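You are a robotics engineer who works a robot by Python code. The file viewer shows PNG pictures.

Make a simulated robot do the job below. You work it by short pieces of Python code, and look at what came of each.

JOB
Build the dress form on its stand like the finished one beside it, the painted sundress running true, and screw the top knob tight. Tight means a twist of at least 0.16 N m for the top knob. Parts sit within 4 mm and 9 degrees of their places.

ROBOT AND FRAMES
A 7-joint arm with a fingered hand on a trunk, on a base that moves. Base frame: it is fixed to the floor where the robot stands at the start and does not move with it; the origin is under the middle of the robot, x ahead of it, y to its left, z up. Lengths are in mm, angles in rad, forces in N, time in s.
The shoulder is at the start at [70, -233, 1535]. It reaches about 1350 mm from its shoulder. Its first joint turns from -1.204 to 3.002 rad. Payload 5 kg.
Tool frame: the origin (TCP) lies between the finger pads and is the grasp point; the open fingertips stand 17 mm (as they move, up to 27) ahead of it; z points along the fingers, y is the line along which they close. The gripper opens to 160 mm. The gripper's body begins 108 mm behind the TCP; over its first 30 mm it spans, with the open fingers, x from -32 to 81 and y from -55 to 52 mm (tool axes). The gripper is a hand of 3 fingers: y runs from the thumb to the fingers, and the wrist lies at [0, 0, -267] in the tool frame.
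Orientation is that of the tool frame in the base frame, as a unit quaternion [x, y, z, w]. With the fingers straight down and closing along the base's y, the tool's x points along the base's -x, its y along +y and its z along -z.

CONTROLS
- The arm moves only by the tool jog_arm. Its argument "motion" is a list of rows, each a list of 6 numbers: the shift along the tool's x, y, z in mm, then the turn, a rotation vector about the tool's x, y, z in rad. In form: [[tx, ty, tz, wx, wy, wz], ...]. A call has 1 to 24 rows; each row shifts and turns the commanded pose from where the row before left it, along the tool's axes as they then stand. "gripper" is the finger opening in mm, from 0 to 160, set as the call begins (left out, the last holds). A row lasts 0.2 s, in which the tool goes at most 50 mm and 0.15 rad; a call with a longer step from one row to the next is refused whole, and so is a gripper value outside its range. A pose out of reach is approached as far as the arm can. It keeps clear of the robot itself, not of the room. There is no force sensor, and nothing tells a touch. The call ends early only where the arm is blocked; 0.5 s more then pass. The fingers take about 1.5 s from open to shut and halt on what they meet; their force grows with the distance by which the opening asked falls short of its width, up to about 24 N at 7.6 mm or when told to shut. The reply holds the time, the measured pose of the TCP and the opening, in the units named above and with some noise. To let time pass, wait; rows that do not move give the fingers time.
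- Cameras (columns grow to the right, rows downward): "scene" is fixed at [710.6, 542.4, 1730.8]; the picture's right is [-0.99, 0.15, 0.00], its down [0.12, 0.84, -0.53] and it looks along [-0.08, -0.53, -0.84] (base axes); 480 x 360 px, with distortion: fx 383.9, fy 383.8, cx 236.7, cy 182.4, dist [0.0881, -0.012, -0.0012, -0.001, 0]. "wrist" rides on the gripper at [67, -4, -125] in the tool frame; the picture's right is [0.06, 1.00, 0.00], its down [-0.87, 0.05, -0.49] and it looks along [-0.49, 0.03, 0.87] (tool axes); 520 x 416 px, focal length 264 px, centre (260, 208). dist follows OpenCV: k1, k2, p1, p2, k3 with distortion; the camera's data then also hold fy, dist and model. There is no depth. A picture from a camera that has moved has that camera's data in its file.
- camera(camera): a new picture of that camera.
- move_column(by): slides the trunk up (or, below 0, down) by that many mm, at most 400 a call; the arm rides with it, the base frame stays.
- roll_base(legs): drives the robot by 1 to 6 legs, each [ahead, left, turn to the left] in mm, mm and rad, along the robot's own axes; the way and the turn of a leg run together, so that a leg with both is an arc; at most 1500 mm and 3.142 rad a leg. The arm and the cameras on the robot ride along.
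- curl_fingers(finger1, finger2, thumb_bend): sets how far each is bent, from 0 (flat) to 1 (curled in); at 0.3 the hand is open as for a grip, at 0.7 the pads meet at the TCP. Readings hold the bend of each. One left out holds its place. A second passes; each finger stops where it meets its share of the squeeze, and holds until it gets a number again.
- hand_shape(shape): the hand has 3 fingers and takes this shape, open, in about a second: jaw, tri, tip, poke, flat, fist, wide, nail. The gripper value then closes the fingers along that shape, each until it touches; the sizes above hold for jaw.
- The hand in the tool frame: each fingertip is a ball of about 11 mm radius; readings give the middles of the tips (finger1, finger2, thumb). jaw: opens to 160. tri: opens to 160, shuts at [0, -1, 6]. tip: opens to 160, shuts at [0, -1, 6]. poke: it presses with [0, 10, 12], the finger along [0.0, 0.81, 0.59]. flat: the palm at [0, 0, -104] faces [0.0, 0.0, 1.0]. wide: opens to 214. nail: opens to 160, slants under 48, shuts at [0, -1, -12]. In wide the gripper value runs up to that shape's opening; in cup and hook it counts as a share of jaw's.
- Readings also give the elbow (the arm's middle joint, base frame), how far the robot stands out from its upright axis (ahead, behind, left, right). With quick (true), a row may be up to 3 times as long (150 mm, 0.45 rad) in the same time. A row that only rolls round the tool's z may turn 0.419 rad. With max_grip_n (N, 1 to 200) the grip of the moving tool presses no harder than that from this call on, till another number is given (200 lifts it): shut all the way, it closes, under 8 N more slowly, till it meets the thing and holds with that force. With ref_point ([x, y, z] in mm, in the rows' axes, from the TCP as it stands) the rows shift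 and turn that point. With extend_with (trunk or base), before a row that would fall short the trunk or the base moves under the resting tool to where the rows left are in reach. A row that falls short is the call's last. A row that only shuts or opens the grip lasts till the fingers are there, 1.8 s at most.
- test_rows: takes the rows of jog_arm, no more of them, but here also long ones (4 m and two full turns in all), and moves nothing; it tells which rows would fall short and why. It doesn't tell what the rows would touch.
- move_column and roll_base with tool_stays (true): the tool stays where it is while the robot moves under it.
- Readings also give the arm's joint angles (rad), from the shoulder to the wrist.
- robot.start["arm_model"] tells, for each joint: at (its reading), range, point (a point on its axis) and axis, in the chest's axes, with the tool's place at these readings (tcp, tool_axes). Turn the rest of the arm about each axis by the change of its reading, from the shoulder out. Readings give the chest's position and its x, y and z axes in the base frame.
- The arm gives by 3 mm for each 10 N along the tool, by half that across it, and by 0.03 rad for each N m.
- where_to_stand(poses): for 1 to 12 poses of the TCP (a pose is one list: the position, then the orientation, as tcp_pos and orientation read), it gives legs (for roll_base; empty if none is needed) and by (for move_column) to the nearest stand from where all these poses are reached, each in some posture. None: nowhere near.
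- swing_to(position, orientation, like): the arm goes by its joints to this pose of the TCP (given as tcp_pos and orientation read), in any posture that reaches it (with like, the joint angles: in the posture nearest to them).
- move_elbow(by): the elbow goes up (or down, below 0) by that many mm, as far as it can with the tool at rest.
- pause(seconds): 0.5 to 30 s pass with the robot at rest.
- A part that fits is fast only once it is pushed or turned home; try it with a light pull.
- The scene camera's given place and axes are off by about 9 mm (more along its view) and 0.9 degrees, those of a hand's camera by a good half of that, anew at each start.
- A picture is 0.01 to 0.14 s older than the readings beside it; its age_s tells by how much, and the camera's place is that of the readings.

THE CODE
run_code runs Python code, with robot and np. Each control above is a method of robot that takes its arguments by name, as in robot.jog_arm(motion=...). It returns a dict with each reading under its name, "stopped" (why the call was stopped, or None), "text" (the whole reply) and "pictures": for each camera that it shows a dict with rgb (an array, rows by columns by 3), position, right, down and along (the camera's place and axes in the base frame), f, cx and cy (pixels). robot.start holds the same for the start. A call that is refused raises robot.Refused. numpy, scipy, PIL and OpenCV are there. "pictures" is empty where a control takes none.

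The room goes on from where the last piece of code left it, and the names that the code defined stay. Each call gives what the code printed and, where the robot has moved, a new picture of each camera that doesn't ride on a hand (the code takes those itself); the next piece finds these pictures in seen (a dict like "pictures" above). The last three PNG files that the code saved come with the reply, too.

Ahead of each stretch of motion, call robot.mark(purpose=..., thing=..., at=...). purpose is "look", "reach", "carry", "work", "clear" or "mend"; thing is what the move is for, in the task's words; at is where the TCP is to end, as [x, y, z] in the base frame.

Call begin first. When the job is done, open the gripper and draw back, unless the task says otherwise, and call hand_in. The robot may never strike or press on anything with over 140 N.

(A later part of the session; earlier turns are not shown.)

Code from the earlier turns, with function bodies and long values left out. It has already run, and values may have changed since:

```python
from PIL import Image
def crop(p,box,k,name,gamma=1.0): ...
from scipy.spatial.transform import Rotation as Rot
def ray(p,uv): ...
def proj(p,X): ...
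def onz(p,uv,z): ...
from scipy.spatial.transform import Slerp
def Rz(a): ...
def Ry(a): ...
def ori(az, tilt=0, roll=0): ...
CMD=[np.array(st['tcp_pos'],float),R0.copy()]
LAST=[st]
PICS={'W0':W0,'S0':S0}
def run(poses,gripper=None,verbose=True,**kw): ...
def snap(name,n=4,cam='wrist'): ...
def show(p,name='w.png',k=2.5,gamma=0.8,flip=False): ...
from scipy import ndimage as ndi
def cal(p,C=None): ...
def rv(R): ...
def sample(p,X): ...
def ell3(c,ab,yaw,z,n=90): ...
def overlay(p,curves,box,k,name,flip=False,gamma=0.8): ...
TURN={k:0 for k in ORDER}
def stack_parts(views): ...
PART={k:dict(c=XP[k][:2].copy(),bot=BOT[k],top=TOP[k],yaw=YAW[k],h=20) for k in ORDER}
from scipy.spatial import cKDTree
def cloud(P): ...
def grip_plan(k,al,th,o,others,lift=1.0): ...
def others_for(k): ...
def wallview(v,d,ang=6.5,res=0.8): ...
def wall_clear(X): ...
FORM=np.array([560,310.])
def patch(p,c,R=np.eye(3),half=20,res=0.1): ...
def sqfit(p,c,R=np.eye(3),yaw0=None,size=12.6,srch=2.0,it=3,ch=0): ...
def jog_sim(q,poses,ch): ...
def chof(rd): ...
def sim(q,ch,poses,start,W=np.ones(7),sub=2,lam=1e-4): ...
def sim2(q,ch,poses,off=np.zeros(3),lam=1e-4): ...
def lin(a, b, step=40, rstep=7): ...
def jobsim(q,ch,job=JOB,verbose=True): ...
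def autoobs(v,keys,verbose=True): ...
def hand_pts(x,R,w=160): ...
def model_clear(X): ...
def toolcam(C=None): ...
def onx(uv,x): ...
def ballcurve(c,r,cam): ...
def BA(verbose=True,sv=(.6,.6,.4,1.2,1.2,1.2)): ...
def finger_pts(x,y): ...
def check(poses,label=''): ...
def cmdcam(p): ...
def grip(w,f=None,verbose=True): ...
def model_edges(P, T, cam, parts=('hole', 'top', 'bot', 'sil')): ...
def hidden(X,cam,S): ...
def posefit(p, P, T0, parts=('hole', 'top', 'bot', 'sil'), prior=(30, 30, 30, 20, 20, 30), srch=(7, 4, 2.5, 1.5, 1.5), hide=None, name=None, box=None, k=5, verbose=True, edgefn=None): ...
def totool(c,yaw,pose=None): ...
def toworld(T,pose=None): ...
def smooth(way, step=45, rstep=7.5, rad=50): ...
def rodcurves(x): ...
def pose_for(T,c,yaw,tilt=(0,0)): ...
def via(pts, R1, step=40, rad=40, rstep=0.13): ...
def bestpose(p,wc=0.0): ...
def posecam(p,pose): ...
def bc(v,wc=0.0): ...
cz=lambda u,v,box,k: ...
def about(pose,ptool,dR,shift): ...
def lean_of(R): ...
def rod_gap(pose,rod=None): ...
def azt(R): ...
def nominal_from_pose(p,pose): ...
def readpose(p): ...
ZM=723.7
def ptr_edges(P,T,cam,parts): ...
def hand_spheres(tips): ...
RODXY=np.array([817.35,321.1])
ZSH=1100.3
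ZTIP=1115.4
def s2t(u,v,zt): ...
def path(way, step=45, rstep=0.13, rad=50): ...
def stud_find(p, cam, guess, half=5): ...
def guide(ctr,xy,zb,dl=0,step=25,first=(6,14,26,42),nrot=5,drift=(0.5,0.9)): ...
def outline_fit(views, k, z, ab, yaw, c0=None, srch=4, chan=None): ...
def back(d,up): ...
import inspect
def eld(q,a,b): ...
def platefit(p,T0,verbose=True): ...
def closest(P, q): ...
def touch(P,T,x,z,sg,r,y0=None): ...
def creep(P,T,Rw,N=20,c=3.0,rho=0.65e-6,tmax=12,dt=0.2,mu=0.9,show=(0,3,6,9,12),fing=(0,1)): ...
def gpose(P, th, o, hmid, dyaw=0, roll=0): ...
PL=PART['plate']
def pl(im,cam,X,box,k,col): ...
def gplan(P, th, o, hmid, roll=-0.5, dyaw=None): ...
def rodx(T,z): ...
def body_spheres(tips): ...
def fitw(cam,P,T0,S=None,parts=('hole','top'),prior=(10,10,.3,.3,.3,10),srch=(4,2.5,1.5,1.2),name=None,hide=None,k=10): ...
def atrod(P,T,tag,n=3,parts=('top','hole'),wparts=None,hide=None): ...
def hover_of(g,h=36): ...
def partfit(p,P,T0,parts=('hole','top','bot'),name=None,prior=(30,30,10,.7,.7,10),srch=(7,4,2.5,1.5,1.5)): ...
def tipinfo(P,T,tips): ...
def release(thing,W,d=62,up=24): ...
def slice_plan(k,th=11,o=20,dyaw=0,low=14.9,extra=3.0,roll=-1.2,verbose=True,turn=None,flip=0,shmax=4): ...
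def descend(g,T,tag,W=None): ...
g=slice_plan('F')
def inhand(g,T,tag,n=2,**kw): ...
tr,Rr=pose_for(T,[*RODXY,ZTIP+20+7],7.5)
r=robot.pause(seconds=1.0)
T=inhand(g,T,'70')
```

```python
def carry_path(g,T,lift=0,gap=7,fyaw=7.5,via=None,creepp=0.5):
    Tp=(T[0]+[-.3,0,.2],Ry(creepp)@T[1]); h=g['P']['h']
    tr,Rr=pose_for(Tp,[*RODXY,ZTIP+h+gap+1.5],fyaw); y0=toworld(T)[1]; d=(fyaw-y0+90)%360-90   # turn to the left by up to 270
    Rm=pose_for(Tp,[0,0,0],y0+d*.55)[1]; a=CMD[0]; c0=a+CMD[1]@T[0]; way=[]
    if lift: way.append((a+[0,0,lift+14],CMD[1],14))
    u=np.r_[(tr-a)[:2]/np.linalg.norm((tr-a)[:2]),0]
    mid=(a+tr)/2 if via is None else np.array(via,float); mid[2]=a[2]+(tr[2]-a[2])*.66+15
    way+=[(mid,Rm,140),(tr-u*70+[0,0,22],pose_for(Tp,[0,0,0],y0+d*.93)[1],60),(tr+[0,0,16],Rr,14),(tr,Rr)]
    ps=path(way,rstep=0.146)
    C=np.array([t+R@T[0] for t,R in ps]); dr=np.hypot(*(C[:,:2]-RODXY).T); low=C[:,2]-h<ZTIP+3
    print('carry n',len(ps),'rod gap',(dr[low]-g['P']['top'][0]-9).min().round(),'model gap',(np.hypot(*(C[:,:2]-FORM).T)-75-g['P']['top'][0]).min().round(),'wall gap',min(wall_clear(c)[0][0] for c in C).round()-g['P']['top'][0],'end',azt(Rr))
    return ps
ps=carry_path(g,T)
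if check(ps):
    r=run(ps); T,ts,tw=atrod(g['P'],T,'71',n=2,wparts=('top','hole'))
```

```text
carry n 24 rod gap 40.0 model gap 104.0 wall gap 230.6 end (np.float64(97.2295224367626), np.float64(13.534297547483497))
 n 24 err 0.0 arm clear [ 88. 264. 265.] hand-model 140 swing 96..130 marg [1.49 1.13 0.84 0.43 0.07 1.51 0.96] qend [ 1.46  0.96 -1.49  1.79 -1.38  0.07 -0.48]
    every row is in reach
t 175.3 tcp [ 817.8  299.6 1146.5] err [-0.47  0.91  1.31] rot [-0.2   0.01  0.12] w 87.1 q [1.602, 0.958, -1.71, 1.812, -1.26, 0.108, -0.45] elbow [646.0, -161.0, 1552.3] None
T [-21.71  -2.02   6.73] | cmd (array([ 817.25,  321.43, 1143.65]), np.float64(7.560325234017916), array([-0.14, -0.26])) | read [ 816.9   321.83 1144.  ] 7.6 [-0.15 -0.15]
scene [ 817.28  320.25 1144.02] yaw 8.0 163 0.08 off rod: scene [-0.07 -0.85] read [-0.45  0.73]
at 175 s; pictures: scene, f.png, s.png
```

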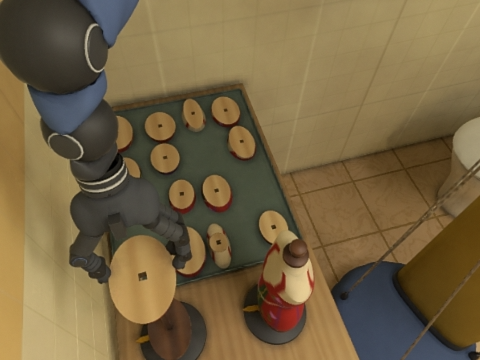

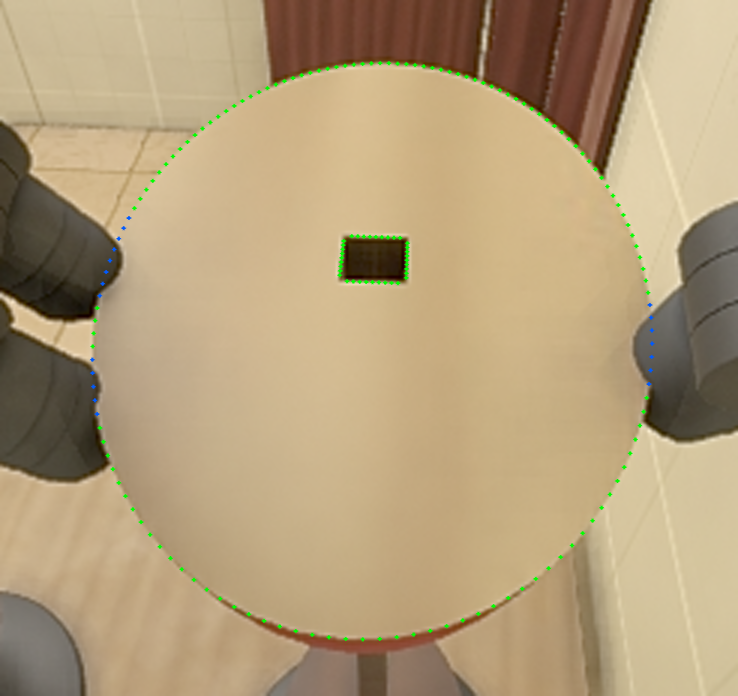

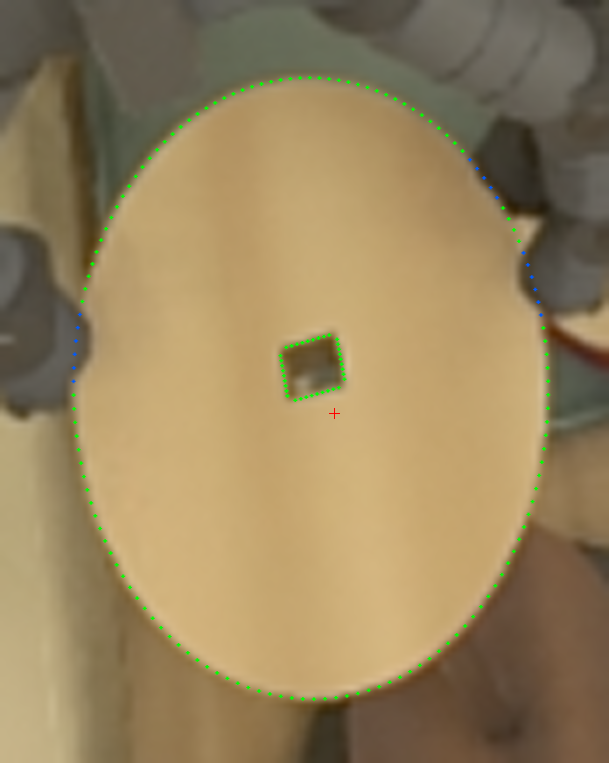

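```python
def thread_rows(T,ts,tw,zs,h=20,dl=0,fyaw=7.5,drift=(.5,.9)):
    # zs: heights of the part's top in the frame of the readings
    c,yw,tl=toworld(T); e=(ts[:2]+tw[:2])/2-RODXY; dz=c[2]-tw[2]; xy=c[:2]-e
    R0_=pose_for(T,c,fyaw)[1]; sl=Slerp([0,1],Rot.from_matrix([CMD[1],R0_])); ps=[]
    for i,z in enumerate(zs):
        a=min(1,(i+1)/2); R=sl(a).as_matrix()@Ry(-dl*np.clip((1085-z)/60,0,1)); f=max(0,ZSH-z)/360
        ps.append((np.r_[c[:2]*(1-a)+xy*a+f*np.array(drift),z+dz]-R@T[0],R))
    return ps
ps=thread_rows(T,ts,tw,(1140,1132,1124,1117,1109,1099,1088))
r=run(ps); g['parts']=('top',); T2=inhand(g,T,'72',srch=(2.5,1.5,1.2))
```

```text
t 177.5 tcp [ 819.5  300.7 1087.9] err [ 0.97  1.92 -1.39] rot [ 0.06 -0.1   0.02] w 87.1 q [1.525, 0.948, -1.724, 1.782, -1.197, 0.058, -0.483] elbow [649.4, -157.6, 1523.5] None
T [-21.84  -1.9    6.69] turn [ 0.26  2.32 -0.35] h13.7 gap-2.9 h19.1 gap-4.2 h15.3 gap-4.1
at 178 s; pictures: scene, f.png
```

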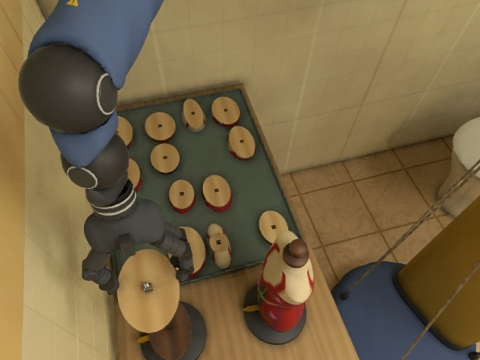

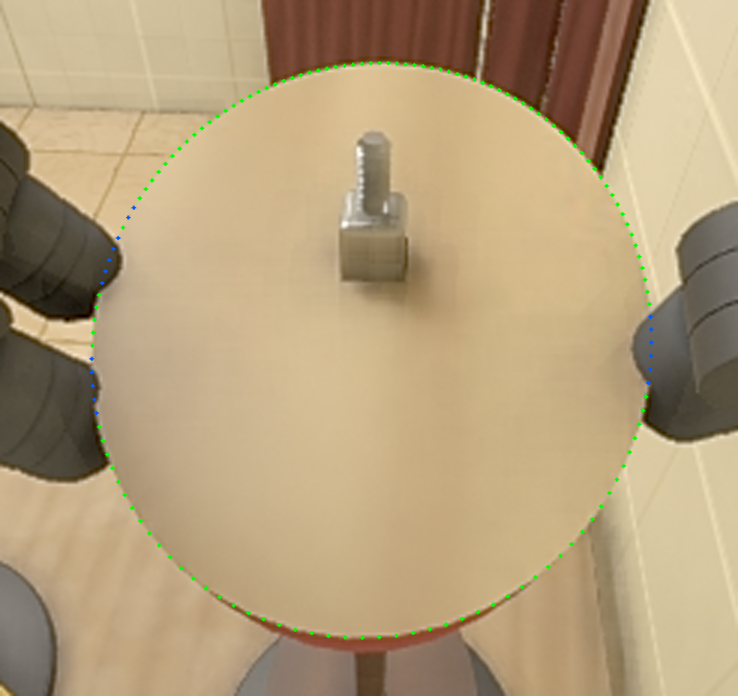

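```python
T=T2; p=PICS['P65']; Tq=posefit(p,dict(PL,h=10),totool([*RODXY,809],7.5,p['cmd']),parts=('top','bot'),srch=(3,2,1.5,1.2),prior=(30,30,10,1,1,30),hide=lambda uv,lab:(np.abs(uv[:,0]-250)<12)&(uv[:,1]>255)); print('plate',toworld(Tq,bestpose(p)))
zp=toworld(Tq,bestpose(p))[0][2]
def down_rows(T,zb,step=30,dl=0):
    c=toworld(T)[0]; z0=c[2]; zs=[z0-12]; n=max(1,int(np.ceil((z0-12-zb-14)/step))); zs+=list(np.linspace(z0-12,zb+14,n+1)[1:])+[zb+4,zb]; ps=[]
    for i,z in enumerate(zs):
        R=CMD[1]@Ry(-dl*min(1,(i+1)/3)); ps.append((np.r_[c[:2]+(z0-z)/360*np.array([.5,.9]),z]-R@T[0],R))
    return ps
if 807<zp<812:
    ps=down_rows(T,zp+20+0.6,dl=.7)
    if check(ps):
        r=run(ps); T=inhand(g,T,'73',srch=(2.5,1.5,1.2)); print(toworld(T,bestpose(PICS['P73'])))
```

```text
fit dx [ 1.22  2.74  1.81  0.71 -0.17  1.12] sd [0.17 0.15 0.13 0.08 0.5  0.61] n 174 medres {np.str_('top'): 0.06, np.str_('bot'): 0.09}
plate (array([816.98, 321.89, 810.17]), np.float64(8.620013246445005), array([-0.07, -0.63]))
 n 11 err 0.0 arm clear [ 87. 150.  19.] hand-model 126 swing 105..112 marg [1.46 1.23 0.74 0.74 0.28 1.95 2.33] qend [ 1.23  0.82 -1.82  1.5  -0.88 -0.03 -0.67]
    every row is in reach
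t 180.0 tcp [818.5 298.2 831.9] err [-0.38 -1.21 -0.16] rot [-0.07  0.08  0.14] w 87.1 q [1.237, 0.833, -1.815, 1.518, -0.89, -0.035, -0.672] elbow [654.0, -107.9, 1397.9] None
T [-22.03  -1.97   6.43] turn [ 0.19  2.57 -0.48] h12.9 gap-4.0 h18.8 gap-4.1 h15.0 gap-4.1
(array([817.63, 321.52, 831.34]), np.float64(7.741876531821758), array([ 0.11, -0.28]))
at 180 s; pictures: scene, f.png
```

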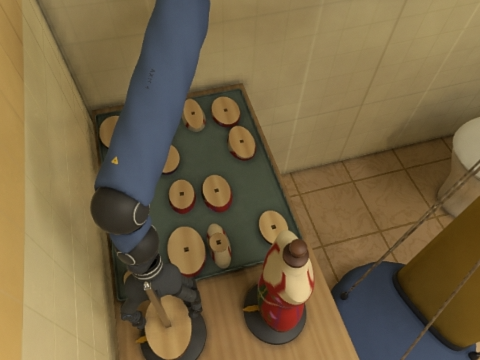

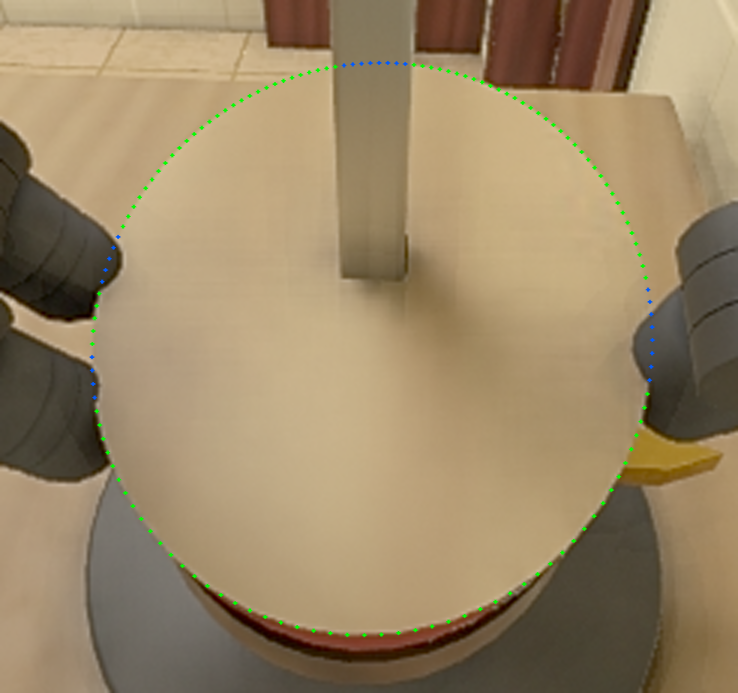

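```python
def walls(g,pose=None):
    t,R=pose or (g['t'],g['R']); W=g['W']; S=body_spheres([(15,W/2+11,6),(-15,W/2+11,6),(0,-W/2-12,5)]); S=np.vstack([S,[[70,0,-135,22]]]); X=S[:,:3]@R.T+t; a,b=wall_clear(X)
    tp=np.array([(15,W/2+11,6),(-15,W/2+11,6),(0,-W/2-12,5)])@R.T+t
    print('   right wall %.0f far wall %.0f'%((a-S[:,3]).min(),(b-S[:,3]).min()),'tip centres to far wall',wall_clear(tp)[1].round(),'right',wall_clear(tp)[0].round())
for dy in(0,-10,-15,-20):
    g=slice_plan('A',dyaw=dy); walls(g); print('   ',creep(g['P'],g['T'],g['R'],N=20,c=.4,show=(4,8)))
s=cal(PICS['S65']); a=np.radians(7.5); n_=np.array([np.cos(a),np.sin(a),0]); u_=np.array([-np.sin(a),np.cos(a),0]); w0=np.array([1041.6,-293.5,0])
overlay(s,[(np.array([w0-n_*d+u_*v+[0,0,z] for v in(-180,500)]),col) for d,z,col in((0,720,(255,0,0)),(18,724,(0,255,0)))],(80,95,160,215),8,'s.png',gamma=.6);
```

```text
A az -79.9 w 99.5 W 111.4 shift 1.5 own [9.5 4.5 4.1] other [ 80.4 107.1  13. ] rod@palm [-41.69   1.33] h15.2 gap9.8 h20.9 gap4.5 h16.2 gap4.4
   right wall 140 far wall -2 tip centres to far wall [ 24.  23. 157.] right [183. 154. 162.]
    t4 x-0.3 z-0.4 pitch1.1 roll0.1 yaw-0.0 r0.32 | t8 x-0.5 z-0.8 pitch2.4 roll0.2 yaw-0.0 r0.36
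A az -69.9 w 100.3 W 110.0 shift 0.5 own [6.7 3.5 3.9] other [67.3 95.9 11.8] rod@palm [-41.68   0.83] h15.1 gap7.0 h20.8 gap3.5 h16.2 gap4.2
   right wall 137 far wall 2 tip centres to far wall [ 32.  25. 158.] right [194. 165. 150.]
    t4 x-0.3 z-0.4 pitch1.1 roll0.1 yaw-0.2 r0.29 | t8 x-0.5 z-0.8 pitch2.4 roll0.1 yaw-0.3 r0.32
A az -64.9 w 101.2 W 110.0 shift 0.5 own [5.8 3.5 3.5] other [61.1 90.3 12.6] rod@palm [-41.68   0.11] h15.1 gap6.1 h20.8 gap3.5 h16.2 gap3.7
   right wall 131 far wall 4 tip centres to far wall [ 35.  27. 158.] right [199. 171. 145.]
    t4 x-0.3 z-0.4 pitch1.1 roll0.0 yaw-0.2 r0.34 | t8 x-0.6 z-0.8 pitch2.4 roll0.1 yaw-0.4 r0.34
A az -59.9 w 102.6 W 110.5 shift 0.0 own [4.6 3.  3.5] other [54.9 84.5 13.5] rod@palm [-41.67  -0.08] h15.1 gap4.9 h20.8 gap3.0 h16.2 gap3.8
   right wall 124 far wall 7 tip centres to far wall [ 40.  29. 157.] right [204. 177. 139.]
    t4 x-0.3 z-0.4 pitch1.1 roll0.0 yaw-0.3 r0.39 | t8 x-0.6 z-0.8 pitch2.4 roll0.1 yaw-0.6 r0.39
at 180 s; pictures: s.png
```

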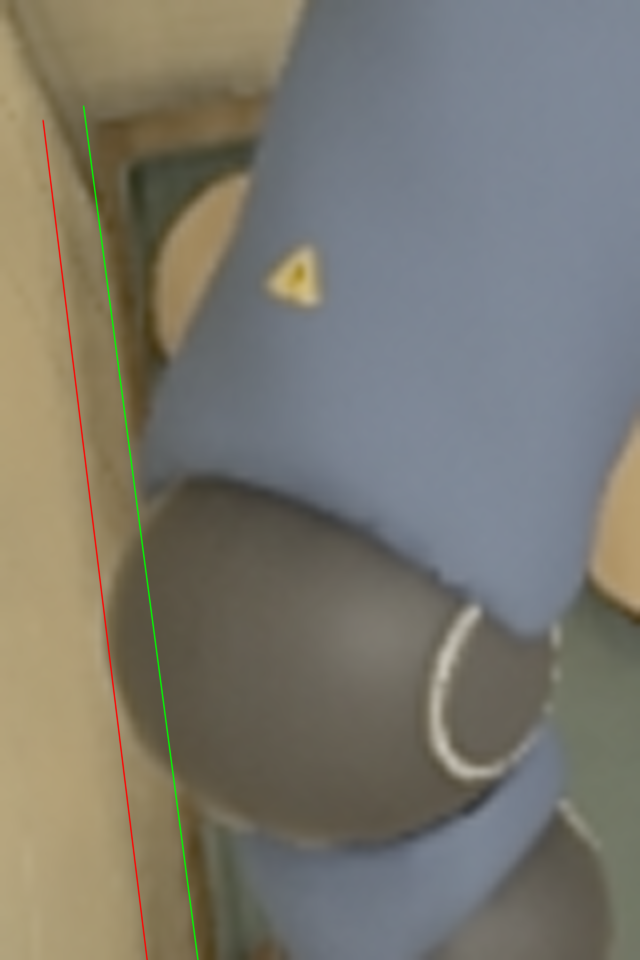

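```python
s=cal(PICS['S44'])
L=lambda d,z,v0=-180,v1=500:np.array([w0-n_*d+u_*v+[0,0,z] for v in np.linspace(v0,v1,12)])
overlay(s,[(L(31,724),(0,255,0)),(ell3(PART['A']['c'],PART['A']['top'],PART['A']['yaw'],743.5,100),(0,0,255))],(80,95,160,215),8,'s.png',gamma=.6)
# views that show the far rim from close by
for k in('P1','P5','P7','P9','P21','P22','P24'):
    c=cal(PICS[k]); X=L(31,724,-100,400); print(k,proj(c,X)[::3].round().tolist())
p=PICS['P56']; cam=posecam(p,bestpose(p)); 
for r_ in(138,140,142,144,146,148,150,152,154):
    u=np.array([519-300,415-r_]); print(r_,p['rgb'][u[1],u[0]].round(),[ (onz(cam,u,z)[:2]@u_[:2]).round(1) for z in(723.7,728,732)])
```

```text
P1 [[160.0, 251.0], [234.0, 249.0], [311.0, 246.0], [391.0, 244.0]]
P5 [[162.0, 232.0], [221.0, 230.0], [281.0, 229.0], [344.0, 227.0]]
P7 [[114.0, 203.0], [166.0, 193.0], [231.0, 181.0], [315.0, 166.0]]
P9 [[709.0, 714.0], [1715.0, 1522.0], [-634.0, -365.0], [-46.0, 107.0]]
P21 [[316.0, 419.0], [333.0, 366.0], [359.0, 284.0], [405.0, 143.0]]
P22 [[324.0, 470.0], [347.0, 421.0], [384.0, 339.0], [460.0, 175.0]]
P24 [[315.0, 417.0], [332.0, 364.0], [358.0, 283.0], [403.0, 143.0]]
Traceback (most recent call last):
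  File "code132", line 9, in <module>
    u=np.array([519-300,415-r_]); print(r_,p['rgb'][u[1],u[0]].round(),[ (onz(cam,u,z)[:2]@u_[:2]).round(1) for z in(723.7,728,732)])
                                                                          ~~~~~~~~~~~~~~~~^~~~~~~
ValueError: matmul: Input operand 1 has a mismatch in its core dimension 0, with gufunc signature (n?,k),(k,m?)->(n?,m?) (size 2 is different from 3)
at 180 s; pictures: s.png
```

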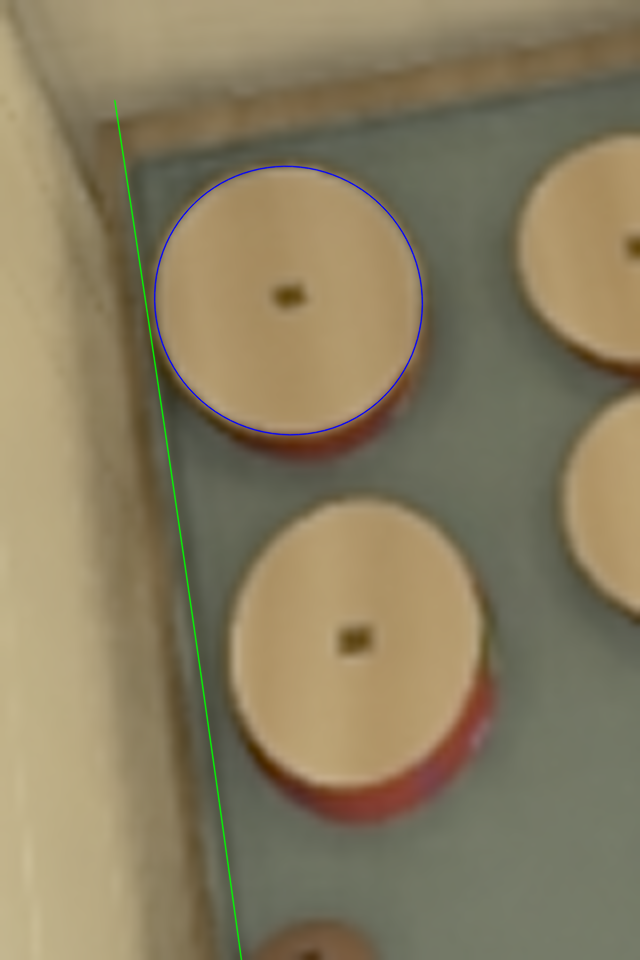

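```python
g=slice_plan('A',dyaw=-28,extra=3.5); walls(g); hv=hover_of(g)
release('slice F (lowest body slice)',g['W'])
p=snap('P74',3); show(p,'a.png',2,0.6,flip=True)
def reach_path(g,hv,zmid=865,mid=None):
    a=CMD[0]; az0=azt(CMD[1])[0]; az1=azt(g['R'])[0]; d=(az1-az0+270)%360-270
    m=np.r_[(a+hv)[:2]/2 if mid is None else mid,max(zmid,(a[2]+hv[2])/2+10)]; u=np.r_[(m-hv)[:2]/np.linalg.norm((m-hv)[:2]),0]
    return path([(m,Rz(d*.5)@ori(az0,12),120),(hv+u*28+[0,0,46],Rz(-d*.06)@g['R'],45),(hv+[0,0,8],g['R'],6),(hv,g['R'])],rstep=0.146)
ps=reach_path(g,hv,mid=(840,-40))
print('far wall',min((wall_clear(hand_pts(t,R,g['W']))[1]).min() for t,R in ps))
if check(ps):
    robot.mark(purpose='reach',thing='slice A (second body slice)',at=[float(v) for v in g['t']])
    run(ps); p=snap('P75',4)
    T=partfit(p,g['P'],totool([*g['P']['c'],742.5],g['yaw']),parts=('hole','top'),name='f.png'); print(toworld(T),g['P']['c'],g['yaw']); show(p,'w.png',2.2,0.6,flip=True)
```

```text
A az -51.9 w 105.4 W 113.3 shift 0.0 own [4.  3.5 3.4] other [45.2 75.1 16.6] rod@palm [-41.67  -1.06] h15.1 gap4.3 h20.9 gap3.5 h16.2 gap3.7
   right wall 113 far wall 11 tip centres to far wall [ 47.  32. 156.] right [211. 186. 129.]
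t 182.5 tcp [824.8 236.8 855.4] err [-1.76 -1.08 -0.66] rot [-0.15 -0.01  0.13] w 110.4 q [1.257, 0.934, -1.806, 1.562, -0.911, -0.01, -0.723] elbow [633.6, -156.2, 1415.3] None
far wall 16.65321773583743
 n 20 err 0.0 arm clear [ 78. 190. 100.] hand-model 144 swing 112..129 marg [1.72 1.25 0.77 0.84 0.56 1.78 1.87] qend [ 0.97  1.15 -1.63  0.92 -0.83 -0.01  1.13]
    every row is in reach
t 187.6 tcp [ 945.9 -318.9  783.1] err [-0.31 -0.38  1.19] rot [-0.11  0.16  0.08] w 110.4 q [0.967, 1.15, -1.614, 0.929, -0.84, -0.028, 1.126] elbow [543.5, -270.8, 1390.9] None
(array([ 956.89, -336.24,  741.36]), np.float64(-170.2698853425813), array([-0.26,  0.03])) [ 956.66 -337.1 ] -169.9
at 188 s; pictures: scene, a.png, f.png, w.png
```

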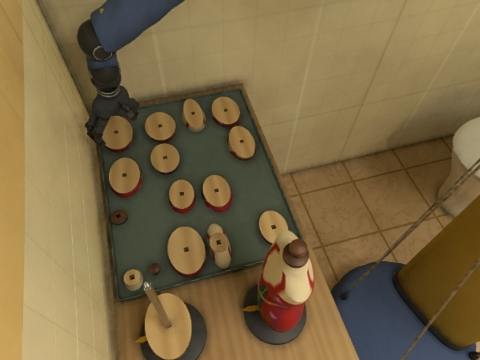

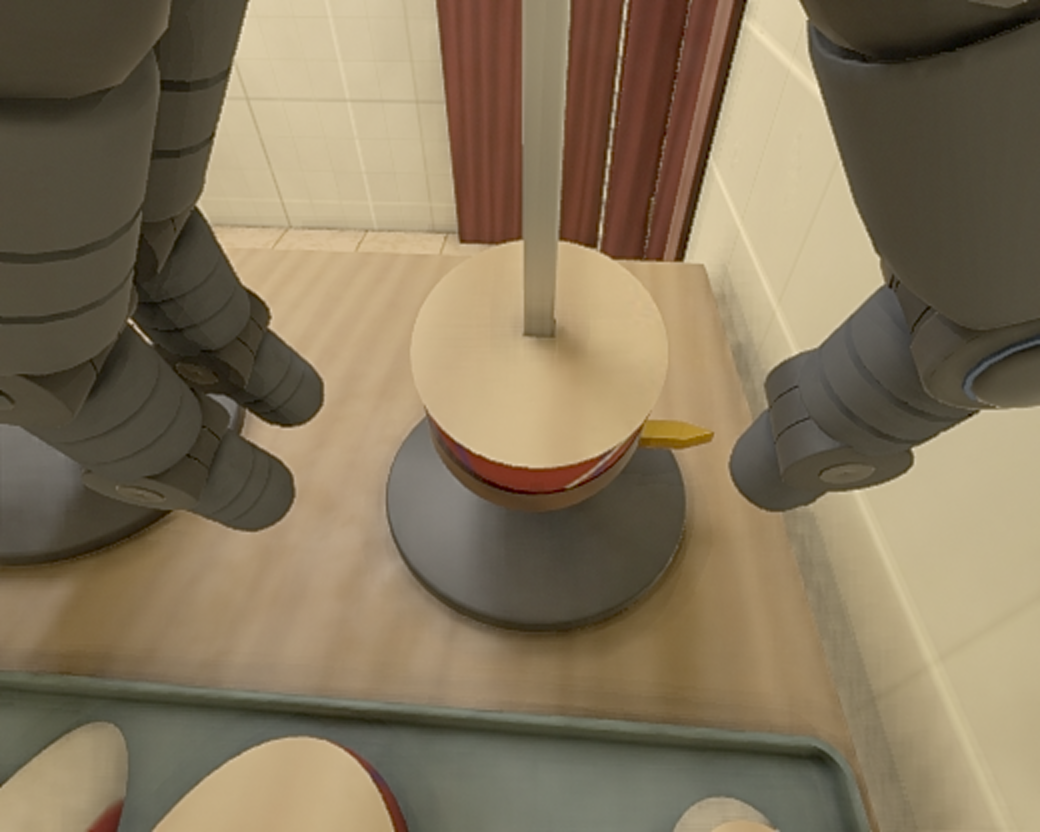

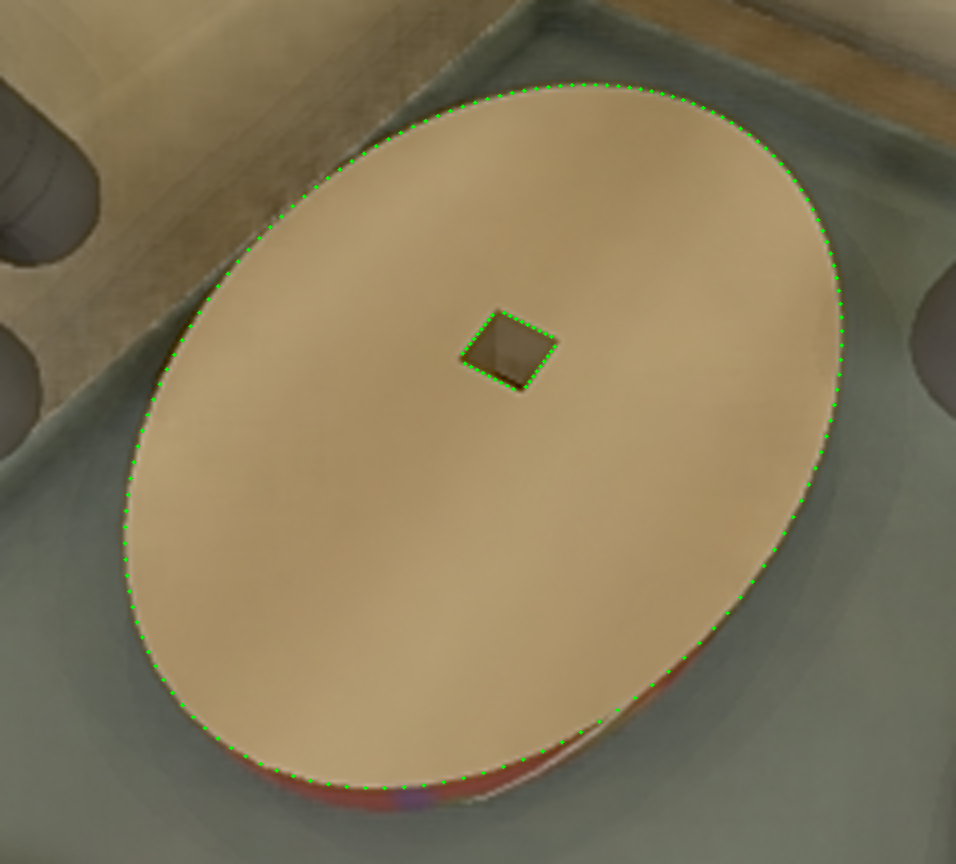

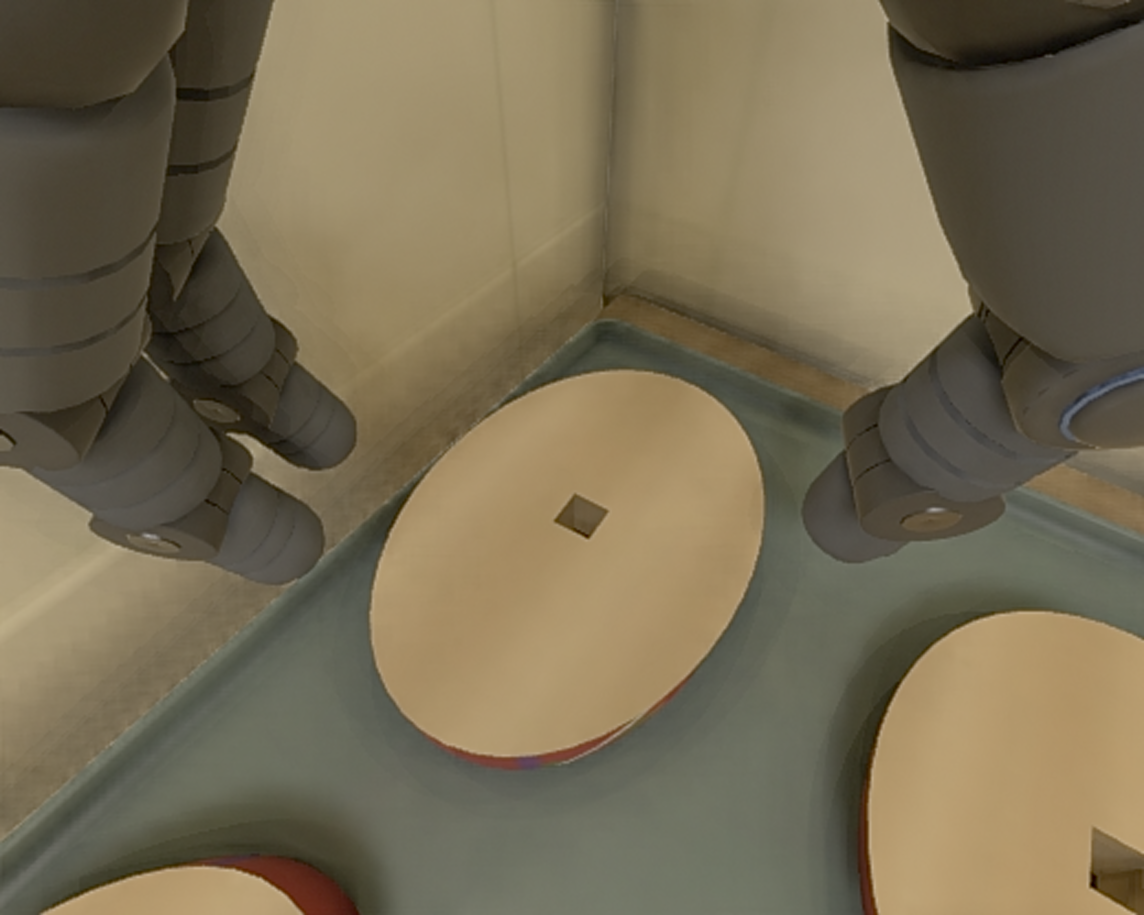

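```python
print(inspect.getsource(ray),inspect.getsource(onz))
p=PICS['P75']; cw=posecam(p,bestpose(p)); s=cal(PICS['S44'])
def fl(u,v,k=2.2): return np.array([519-((u+.5)/k-.5),415-((v+.5)/k-.5)])
def sc(u,v,k=8,o=(80,95)): return np.array([o[0]+(u+.5)/k-.5,o[1]+(v+.5)/k-.5])
def plane(cam,a,b):
    n=np.cross(np.ravel(ray(cam,a)),np.ravel(ray(cam,b))); n/=np.linalg.norm(n); return n,n@cam['position']
def at_z(pl1,pl2,z): return np.linalg.solve(np.array([pl1[0],pl2[0],[0,0,1]]),[pl1[1],pl2[1],z])
c1=plane(cw,fl(615,20),fl(604,290)); c2=plane(s,sc(20,25),sc(100,200))
for z in(720,800,900): X=at_z(c1,c2,z); print('corner',X,wall_clear(X))
for nm,a,b in(('rim outer top',(0,845),(560,350)),):
    for z in(724,728,732,736): print(nm,z,[wall_clear(np.ravel(onz(cw,fl(*q),z)))[1].round(1) for q in(a,b)])
Image.fromarray(crop(p['rgb'][::-1,::-1],(0,230,200,416),5,None,0.6)).save('a.png')
overlay(cw,[(L(d,z,-150,200),col) for d,z,col in((0,720,(255,0,0)),(35,724,(0,255,0)),(28,732,(0,0,255)))],None,2.2,'w.png',flip=True,gamma=.6);
Image.fromarray(crop(PICS['S44']['rgb'],(0,0,200,200),5,None,0.9)).save('s.png')
```

```text
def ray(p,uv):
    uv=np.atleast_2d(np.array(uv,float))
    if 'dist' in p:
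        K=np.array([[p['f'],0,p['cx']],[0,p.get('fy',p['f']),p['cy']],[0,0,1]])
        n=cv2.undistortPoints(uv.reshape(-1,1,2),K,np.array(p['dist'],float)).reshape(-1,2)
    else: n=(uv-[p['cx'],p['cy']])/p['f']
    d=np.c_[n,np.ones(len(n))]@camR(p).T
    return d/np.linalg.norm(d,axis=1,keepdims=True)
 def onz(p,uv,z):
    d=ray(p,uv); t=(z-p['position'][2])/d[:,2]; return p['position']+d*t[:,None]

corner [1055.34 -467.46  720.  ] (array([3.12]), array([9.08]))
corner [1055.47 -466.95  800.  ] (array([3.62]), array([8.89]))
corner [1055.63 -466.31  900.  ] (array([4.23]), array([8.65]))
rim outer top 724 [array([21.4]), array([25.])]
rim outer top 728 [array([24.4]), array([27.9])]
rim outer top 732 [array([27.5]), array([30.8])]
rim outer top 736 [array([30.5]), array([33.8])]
at 188 s; pictures: a.png, w.png, s.png
```

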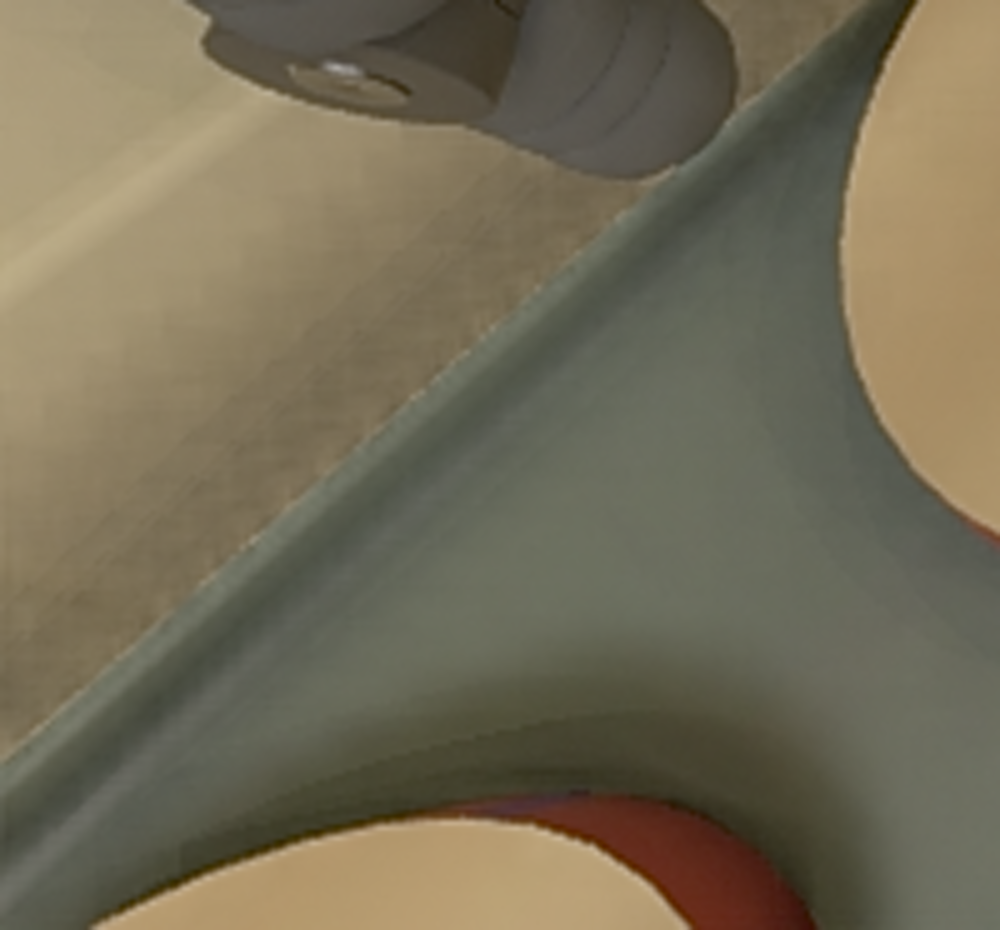

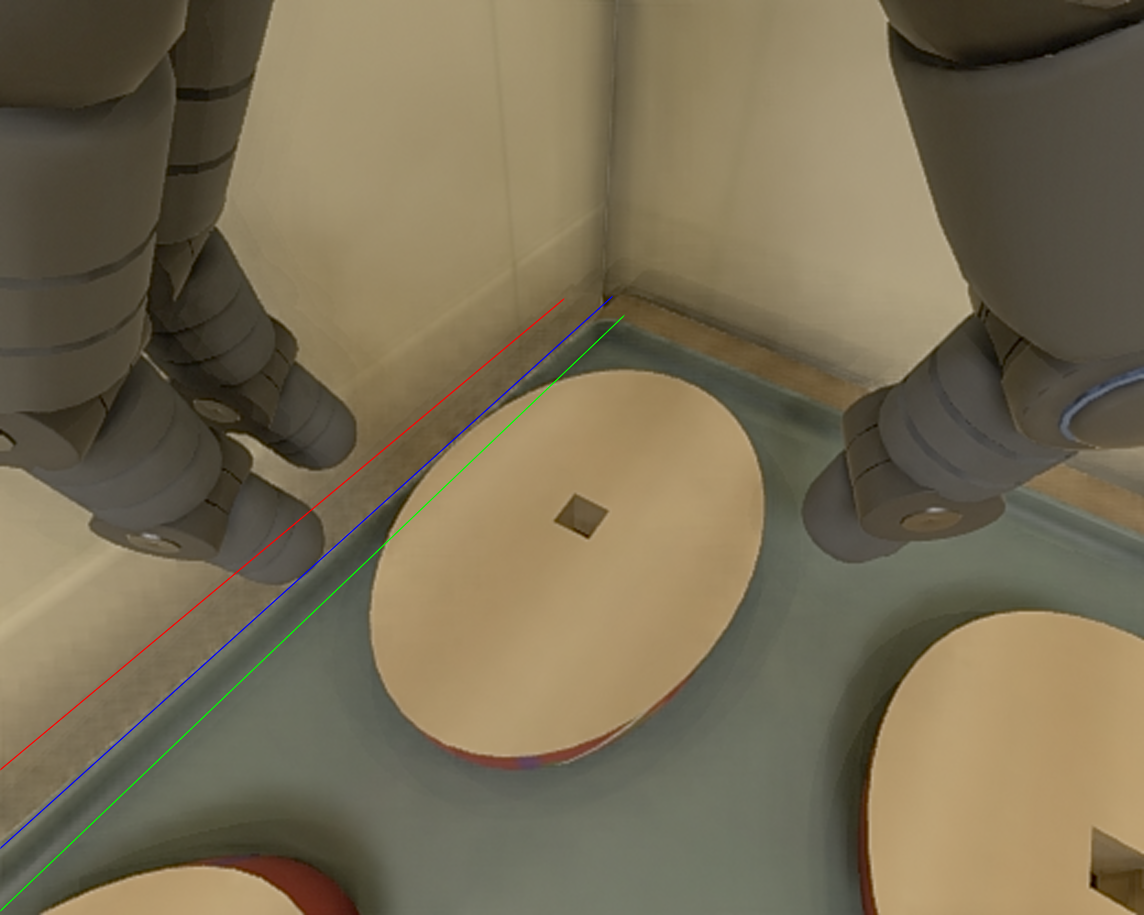

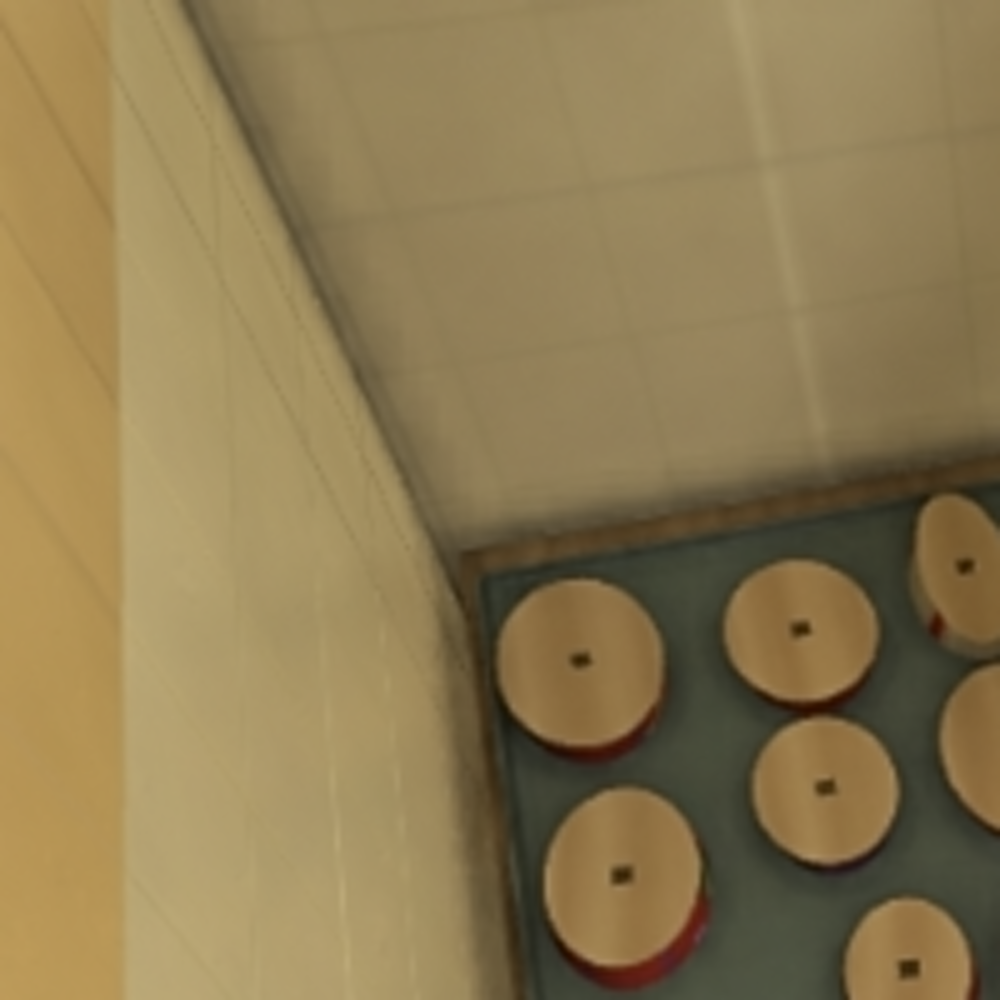

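```python
def rim_cloud(d0=30,d1=35,h=9,v=(-150,300),slope=-0.016):
    V=np.arange(*v,1.); return np.vstack([w0+np.outer(V,u_)-np.outer(d+slope*(V+50),n_)+[0,0,ZM+z] for d,z in[(d0,h),((d0+d1)/2,h),(d1,h),(d1,h-2),(d1,h-4),(d1,h-6)]])
RIM=cKDTree(rim_cloud()); cA,yA,_=toworld(T); print(cA,yA)
A0=dict(PART['A']); oth=others_for('A')
def clr(t,R,W,P,dz=(0,)):
    own=cKDTree(cloud(P)); out=[]
    for x,y,r in((15,W/2+11,11),(-15,W/2+11,11),(0,-W/2-12,12)):
        Fp=np.vstack([finger_pts(x,y)@R.T+t+[0,0,z] for z in dz]); nail=np.array([[x,y+np.sign(y)*7.5,6+12.8]])@R.T+t
        out.append((own.query(Fp)[0].min()-r,oth.query(Fp)[0].min()-r,min(RIM.query(Fp)[0].min()-r,RIM.query(nail)[0].min()-1),wall_clear(Fp)[1].min()-10-13))
    o=np.array(out); return 'own %s other %s rim %s wall %s'%(o[:,0].round(1),o[:,1].min().round(1),o[:2,2].round(1),o[:2,3].min().round(1))
for dn,du,dyA,dy in[(0,0,0,-28),(0,0,0,-35),(-10,0,4,-20),(-10,8,4,-20),(-13,8,6,-16),(-13,12,6,-14),(-16,10,8,-14)]:
    P=dict(A0,c=A0['c']+dn*n_[:2]+du*u_[:2],yaw=A0['yaw']+dyA); gg=gplan(P,11,20,14.9+2.86+.4-1.15,roll=-1.2,dyaw=dy); t,R=pose_for(gg['T'],[*P['c'],743.5],P['yaw']-180); W=max(gg['ys'][:2].max(),-gg['ys'][2]-1)*2-22+5
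    print(dn,du,dyA,dy,'az %.0f W %.0f'%(azt(R)[0],W),t,clr(t,R,W,P))
```

```text
[ 956.89 -336.24  741.36] -170.2698853425813
0 0 0 -28 az -52 W 111 [ 946.21 -318.52  746.01] own [3.4 2.5 2.8] other 17.2 rim [4.  0.7] wall 8.2
0 0 0 -35 az -45 W 114 [ 944.52 -319.43  746.01] own [2.8 2.5 2.4] other 21.2 rim [10.4 -0.2] wall 13.2
-10 0 4 -20 az -56 W 110 [ 936.8  -319.69  746.01] own [4.4 2.5 3.3] other 5.6 rim [10.7  0.1] wall 16.4
-10 8 4 -20 az -56 W 110 [ 935.76 -311.76  746.01] own [4.4 2.5 3.3] other 4.2 rim [10.8  0.1] wall 16.4
-13 8 6 -16 az -58 W 109 [ 932.98 -312.1   746.01] own [5.  2.5 3.7] other 0.4 rim [12.3  1. ] wall 18.5
-13 12 6 -14 az -60 W 109 [ 932.88 -307.95  746.01] own [5.3 2.5 3.9] other -0.5 rim [10.7  0.3] wall 17.5
-16 10 8 -14 az -58 W 109 [ 929.51 -310.66  746.01] own [5.3 2.5 3.9] other -2.9 rim [15.5  4.2] wall 21.8
at 188 s; pictures: none, as the robot has not moved
```

```python
def rimray(pk,X0):
    p=PICS[pk]; cam=posecam(p,bestpose(p)); ys=np.arange(-14,22,.1); X=np.array(X0)+np.outer(ys,u_); v=np.mean([sample(cam,X+n_*d) for d in(-4,-2,0,2,4)],0); w=v[:,0]-v[:,1]
    j=np.argmax(ndi.gaussian_filter1d(w,4,order=1)); c=cam['position']; return (c@u_,c[2]),(X[j]@u_,X[j][2]),v[::20,1].round()
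R_=[rimray(pk,X0) for pk,X0 in(('P56',(560,158,730)),('P57',(560,158,730)),('P59',(560,158,730)))]+[rimray(pk,(790,190,730)) for pk in('P65','P74')]
for a,b,v in R_: print(np.round(a,1),np.round(b,1),'slope %.2f'%((b[0]-a[0])/(a[1]-b[1])),v)
for pk in('P4','P6','P3'):
    for X0 in((560,158,730),(790,190,730)):
        try: a,b,v=rimray(pk,X0); print(pk,X0,np.round(a,1),np.round(b,1),'slope %.2f'%((b[0]-a[0])/(a[1]-b[1])))
        except Exception as e: print(pk,e)
```

```text
[-48.  888.7] [102.7 730. ] slope 0.95 [87. 87. 86. 83. 80. 78. 75. 68. 57. 42. 30. 23. 27. 31. 35. 47. 79. 95.]
[-131.7  860.9] [104.7 730. ] slope 1.81 [87. 86. 83. 80. 76. 72. 63. 51. 36. 30. 29. 32. 34. 34. 37. 38. 42. 59.]
[-132.7  862.2] [104.4 730. ] slope 1.79 [94. 92. 88. 83. 79. 68. 56. 43. 34. 31. 32. 35. 37. 39. 41. 44. 59. 79.]
[ 38.  937.1] [ 98.5 730. ] slope 0.29 [34. 41. 43. 43. 43. 44. 45. 43. 37. 24. 13. 23. 44. 63. 75. 77. 85. 86.]
[ 39.2 959. ] [ 98. 730.] slope 0.26 [43. 51. 53. 54. 54. 55. 55. 52. 45. 29. 15. 22. 57. 74. 80. 84. 89. 88.]
P4 (560, 158, 730) [ 31.6 871.8] [102.3 730. ] slope 0.50
P4 (790, 190, 730) [ 31.6 871.8] [100.3 730. ] slope 0.48
P6 (560, 158, 730) [  35.5 1085.7] [ 69.6 730. ] slope 0.10
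P6 (790, 190, 730) [  35.5 1085.7] [ 96.9 730. ] slope 0.17
P3 (560, 158, 730) [-130.8  984.7] [102. 730.] slope 0.91
P3 (790, 190, 730) [-130.8  984.7] [ 99.4 730. ] slope 0.90
at 188 s; pictures: none, as the robot has not moved
```

```python
def gp(P,th,o,low,dy,roll=-1.2,extra=2.5,ztop=743.5,turn=180):
    gg=gplan(P,th,o,low+15*np.sin(np.radians(th))+.4+roll/57.3*55,roll=roll,dyaw=dy); t,R=pose_for(gg['T'],[*P['c'],ztop],P['yaw']-turn); W=max(gg['ys'][:2].max(),-gg['ys'][2]-1)*2-22+2*extra
    return gg,t,R,W
for th,o,low,dy in[(11,12,17,-36),(11,10,17,-40),(11,16,17,-34),(11,14,15,-42)]:
    gg,t,R,W=gp(A0,th,o,low,dy); print('drag',th,o,dy,'az %.0f W %.0f'%(azt(R)[0],W),gg['ys'],clr(t,R,W,A0,(0,5,10))); print('    ',creep(A0,gg['T'],R,N=20,c=.4,show=(0,)))
for c_,dyA,dy in[((939,-313),0,0),((941,-315),0,-4),((938,-316),-4,0),((941,-316),-4,-4),((942,-318),-6,-5)]:
    P=dict(A0,c=np.array(c_,float),yaw=A0['yaw']+dyA); gg,t,R,W=gp(P,11,20,14.7,dy,extra=3); print('final',c_,dyA,dy,'az %.0f W %.0f'%(azt(R)[0],W),clr(t,R,W,P),'A-others %.1f'%oth.query(cloud(P))[0].min())
```

```text
drag 11 12 -36 az -44 W 120 [ 68.72  65.53 -68.12] own [2.5 5.3 3.8] other 26.8 rim [6.7 2.9] wall 8.0
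     t0 x0.0 z0.0 pitch0.0 roll0.0 yaw0.0 r0.47 | SLIP 9.4
drag 11 10 -40 az -40 W 124 [ 70.66  66.44 -69.55] own [2.5 6.3 4.3] other 31.8 rim [8.8 2.9] wall 8.7
     t0 x0.0 z0.0 pitch0.0 roll0.0 yaw0.0 r0.47 | SLIP 9.4
drag 11 16 -34 az -46 W 116 [ 66.73  65.15 -66.93] own [2.5 3.9 3. ] other 22.9 rim [7.6 2.9] wall 9.9
     t0 x0.0 z0.0 pitch0.0 roll0.0 yaw0.0 r0.48 | SLIP 9.0
drag 11 14 -42 az -38 W 122 [ 69.62  67.41 -69.52] own [2.1 4.5 2.9] other 30.5 rim [13.  -0.5] wall 13.0
     t0 x0.0 z0.0 pitch0.0 roll0.0 yaw0.0 r0.51
final (939, -313) 0 0 az -80 W 111 own [8.5 3.  5.9] other 3.4 rim [-2.6  0.6] wall 11.2 A-others 9.4
final (941, -315) 0 -4 az -76 W 111 own [7.7 3.  5.4] other 2.6 rim [-2.  0.] wall 10.2 A-others 11.4
final (938, -316) -4 0 az -84 W 111 own [8.5 3.  5.9] other 4.1 rim [-3.5  0.1] wall 11.1 A-others 12.1
final (941, -316) -4 -4 az -80 W 111 own [7.7 3.  5.4] other 4.7 rim [-3.9  0.1] wall 9.2 A-others 12.2
final (942, -318) -6 -5 az -81 W 110 own [7.5 3.  5.3] other 5.6 rim [-4.7  0.5] wall 8.2 A-others 14.2
at 188 s; pictures: none, as the robot has not moved
```

```python
for dn,du,dyA,dy in[(-10,0,28,0),(-12,4,28,0),(-12,4,32,0),(-14,4,26,-4),(-13,6,36,0),(-12,6,30,-6)]:
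    P=dict(A0,c=A0['c']+dn*n_[:2]+du*u_[:2],yaw=A0['yaw']+dyA); gg,t,R,W=gp(P,11,20,14.7,dy,extra=3); print('final',dn,du,dyA,dy,'az %.0f W %.0f'%(azt(R)[0],W),clr(t,R,W,P),'A-others %.1f A-rim %.1f'%(oth.query(cloud(P))[0].min(),RIM.query(cloud(P))[0].min()))
```

```text
final -10 0 28 0 az -52 W 111 own [8.5 3.  5.9] other 5.0 rim [16.6  2.9] wall 21.5 A-others 24.8 A-rim 7.3
final -12 4 28 0 az -52 W 111 own [8.5 3.  5.9] other 2.0 rim [18.7  4.9] wall 23.5 A-others 23.1 A-rim 9.4
final -12 4 32 0 az -48 W 111 own [8.5 3.  5.9] other 4.6 rim [23.2  7.9] wall 26.8 A-others 21.7 A-rim 8.0
final -14 4 26 -4 az -50 W 111 own [7.7 3.  5.4] other 2.0 rim [22.7  8.2] wall 26.8 A-others 21.7 A-rim 12.1
final -13 6 36 0 az -44 W 111 own [8.5 3.  5.9] other 6.1 rim [28.9 12.2] wall 31.3 A-others 19.6 A-rim 7.6
final -12 6 30 -6 az -44 W 110 own [7.3 3.  5.2] other 7.8 rim [27.6 10.9] wall 29.8 A-others 22.6 A-rim 8.7
at 188 s; pictures: none, as the robot has not moved
```

```python
Ac=dict(A0,c=cA[:2],yaw=yA+180); zA=cA[2]+0.8
gg,t,R,W=gp(Ac,11,14,17.2,-35,ztop=zA); gd=dict(g,T=gg['T'],P=A0,W=W,parts=('hole','top')); print(W,clr(t+[0,0,1.3],R,W,Ac,(0,5,10)))
robot.mark(purpose='reach',thing='slice A (second body slice)',at=[float(v) for v in t])
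T=descend(gd,(T[0]+CMD[1].T@np.array([0,0,.8]),T[1]),'76',W=W); show(PICS['P76'],'w.png',2,0.6,flip=True)
```

```text
118.55433766465802 own [2.5 4.7 3.5] other 24.4 rim [6.5 3. ] wall 8.3
t 189.0 tcp [ 947.9 -325.   748.6] err [-0.1  -1.16  1.63] rot [-0.21  0.02 -0.  ] w 116.8 q [0.925, 1.105, -1.632, 0.843, -0.766, 0.03, 1.005] elbow [547.6, -252.4, 1364.9] None
dT [ 0.42 -0.    0.49] [-0.12 -0.06 -0.23] h18.3 gap2.3 h22.9 gap5.0 h19.7 gap3.3
at 189 s; pictures: scene, f.png, w.png
```

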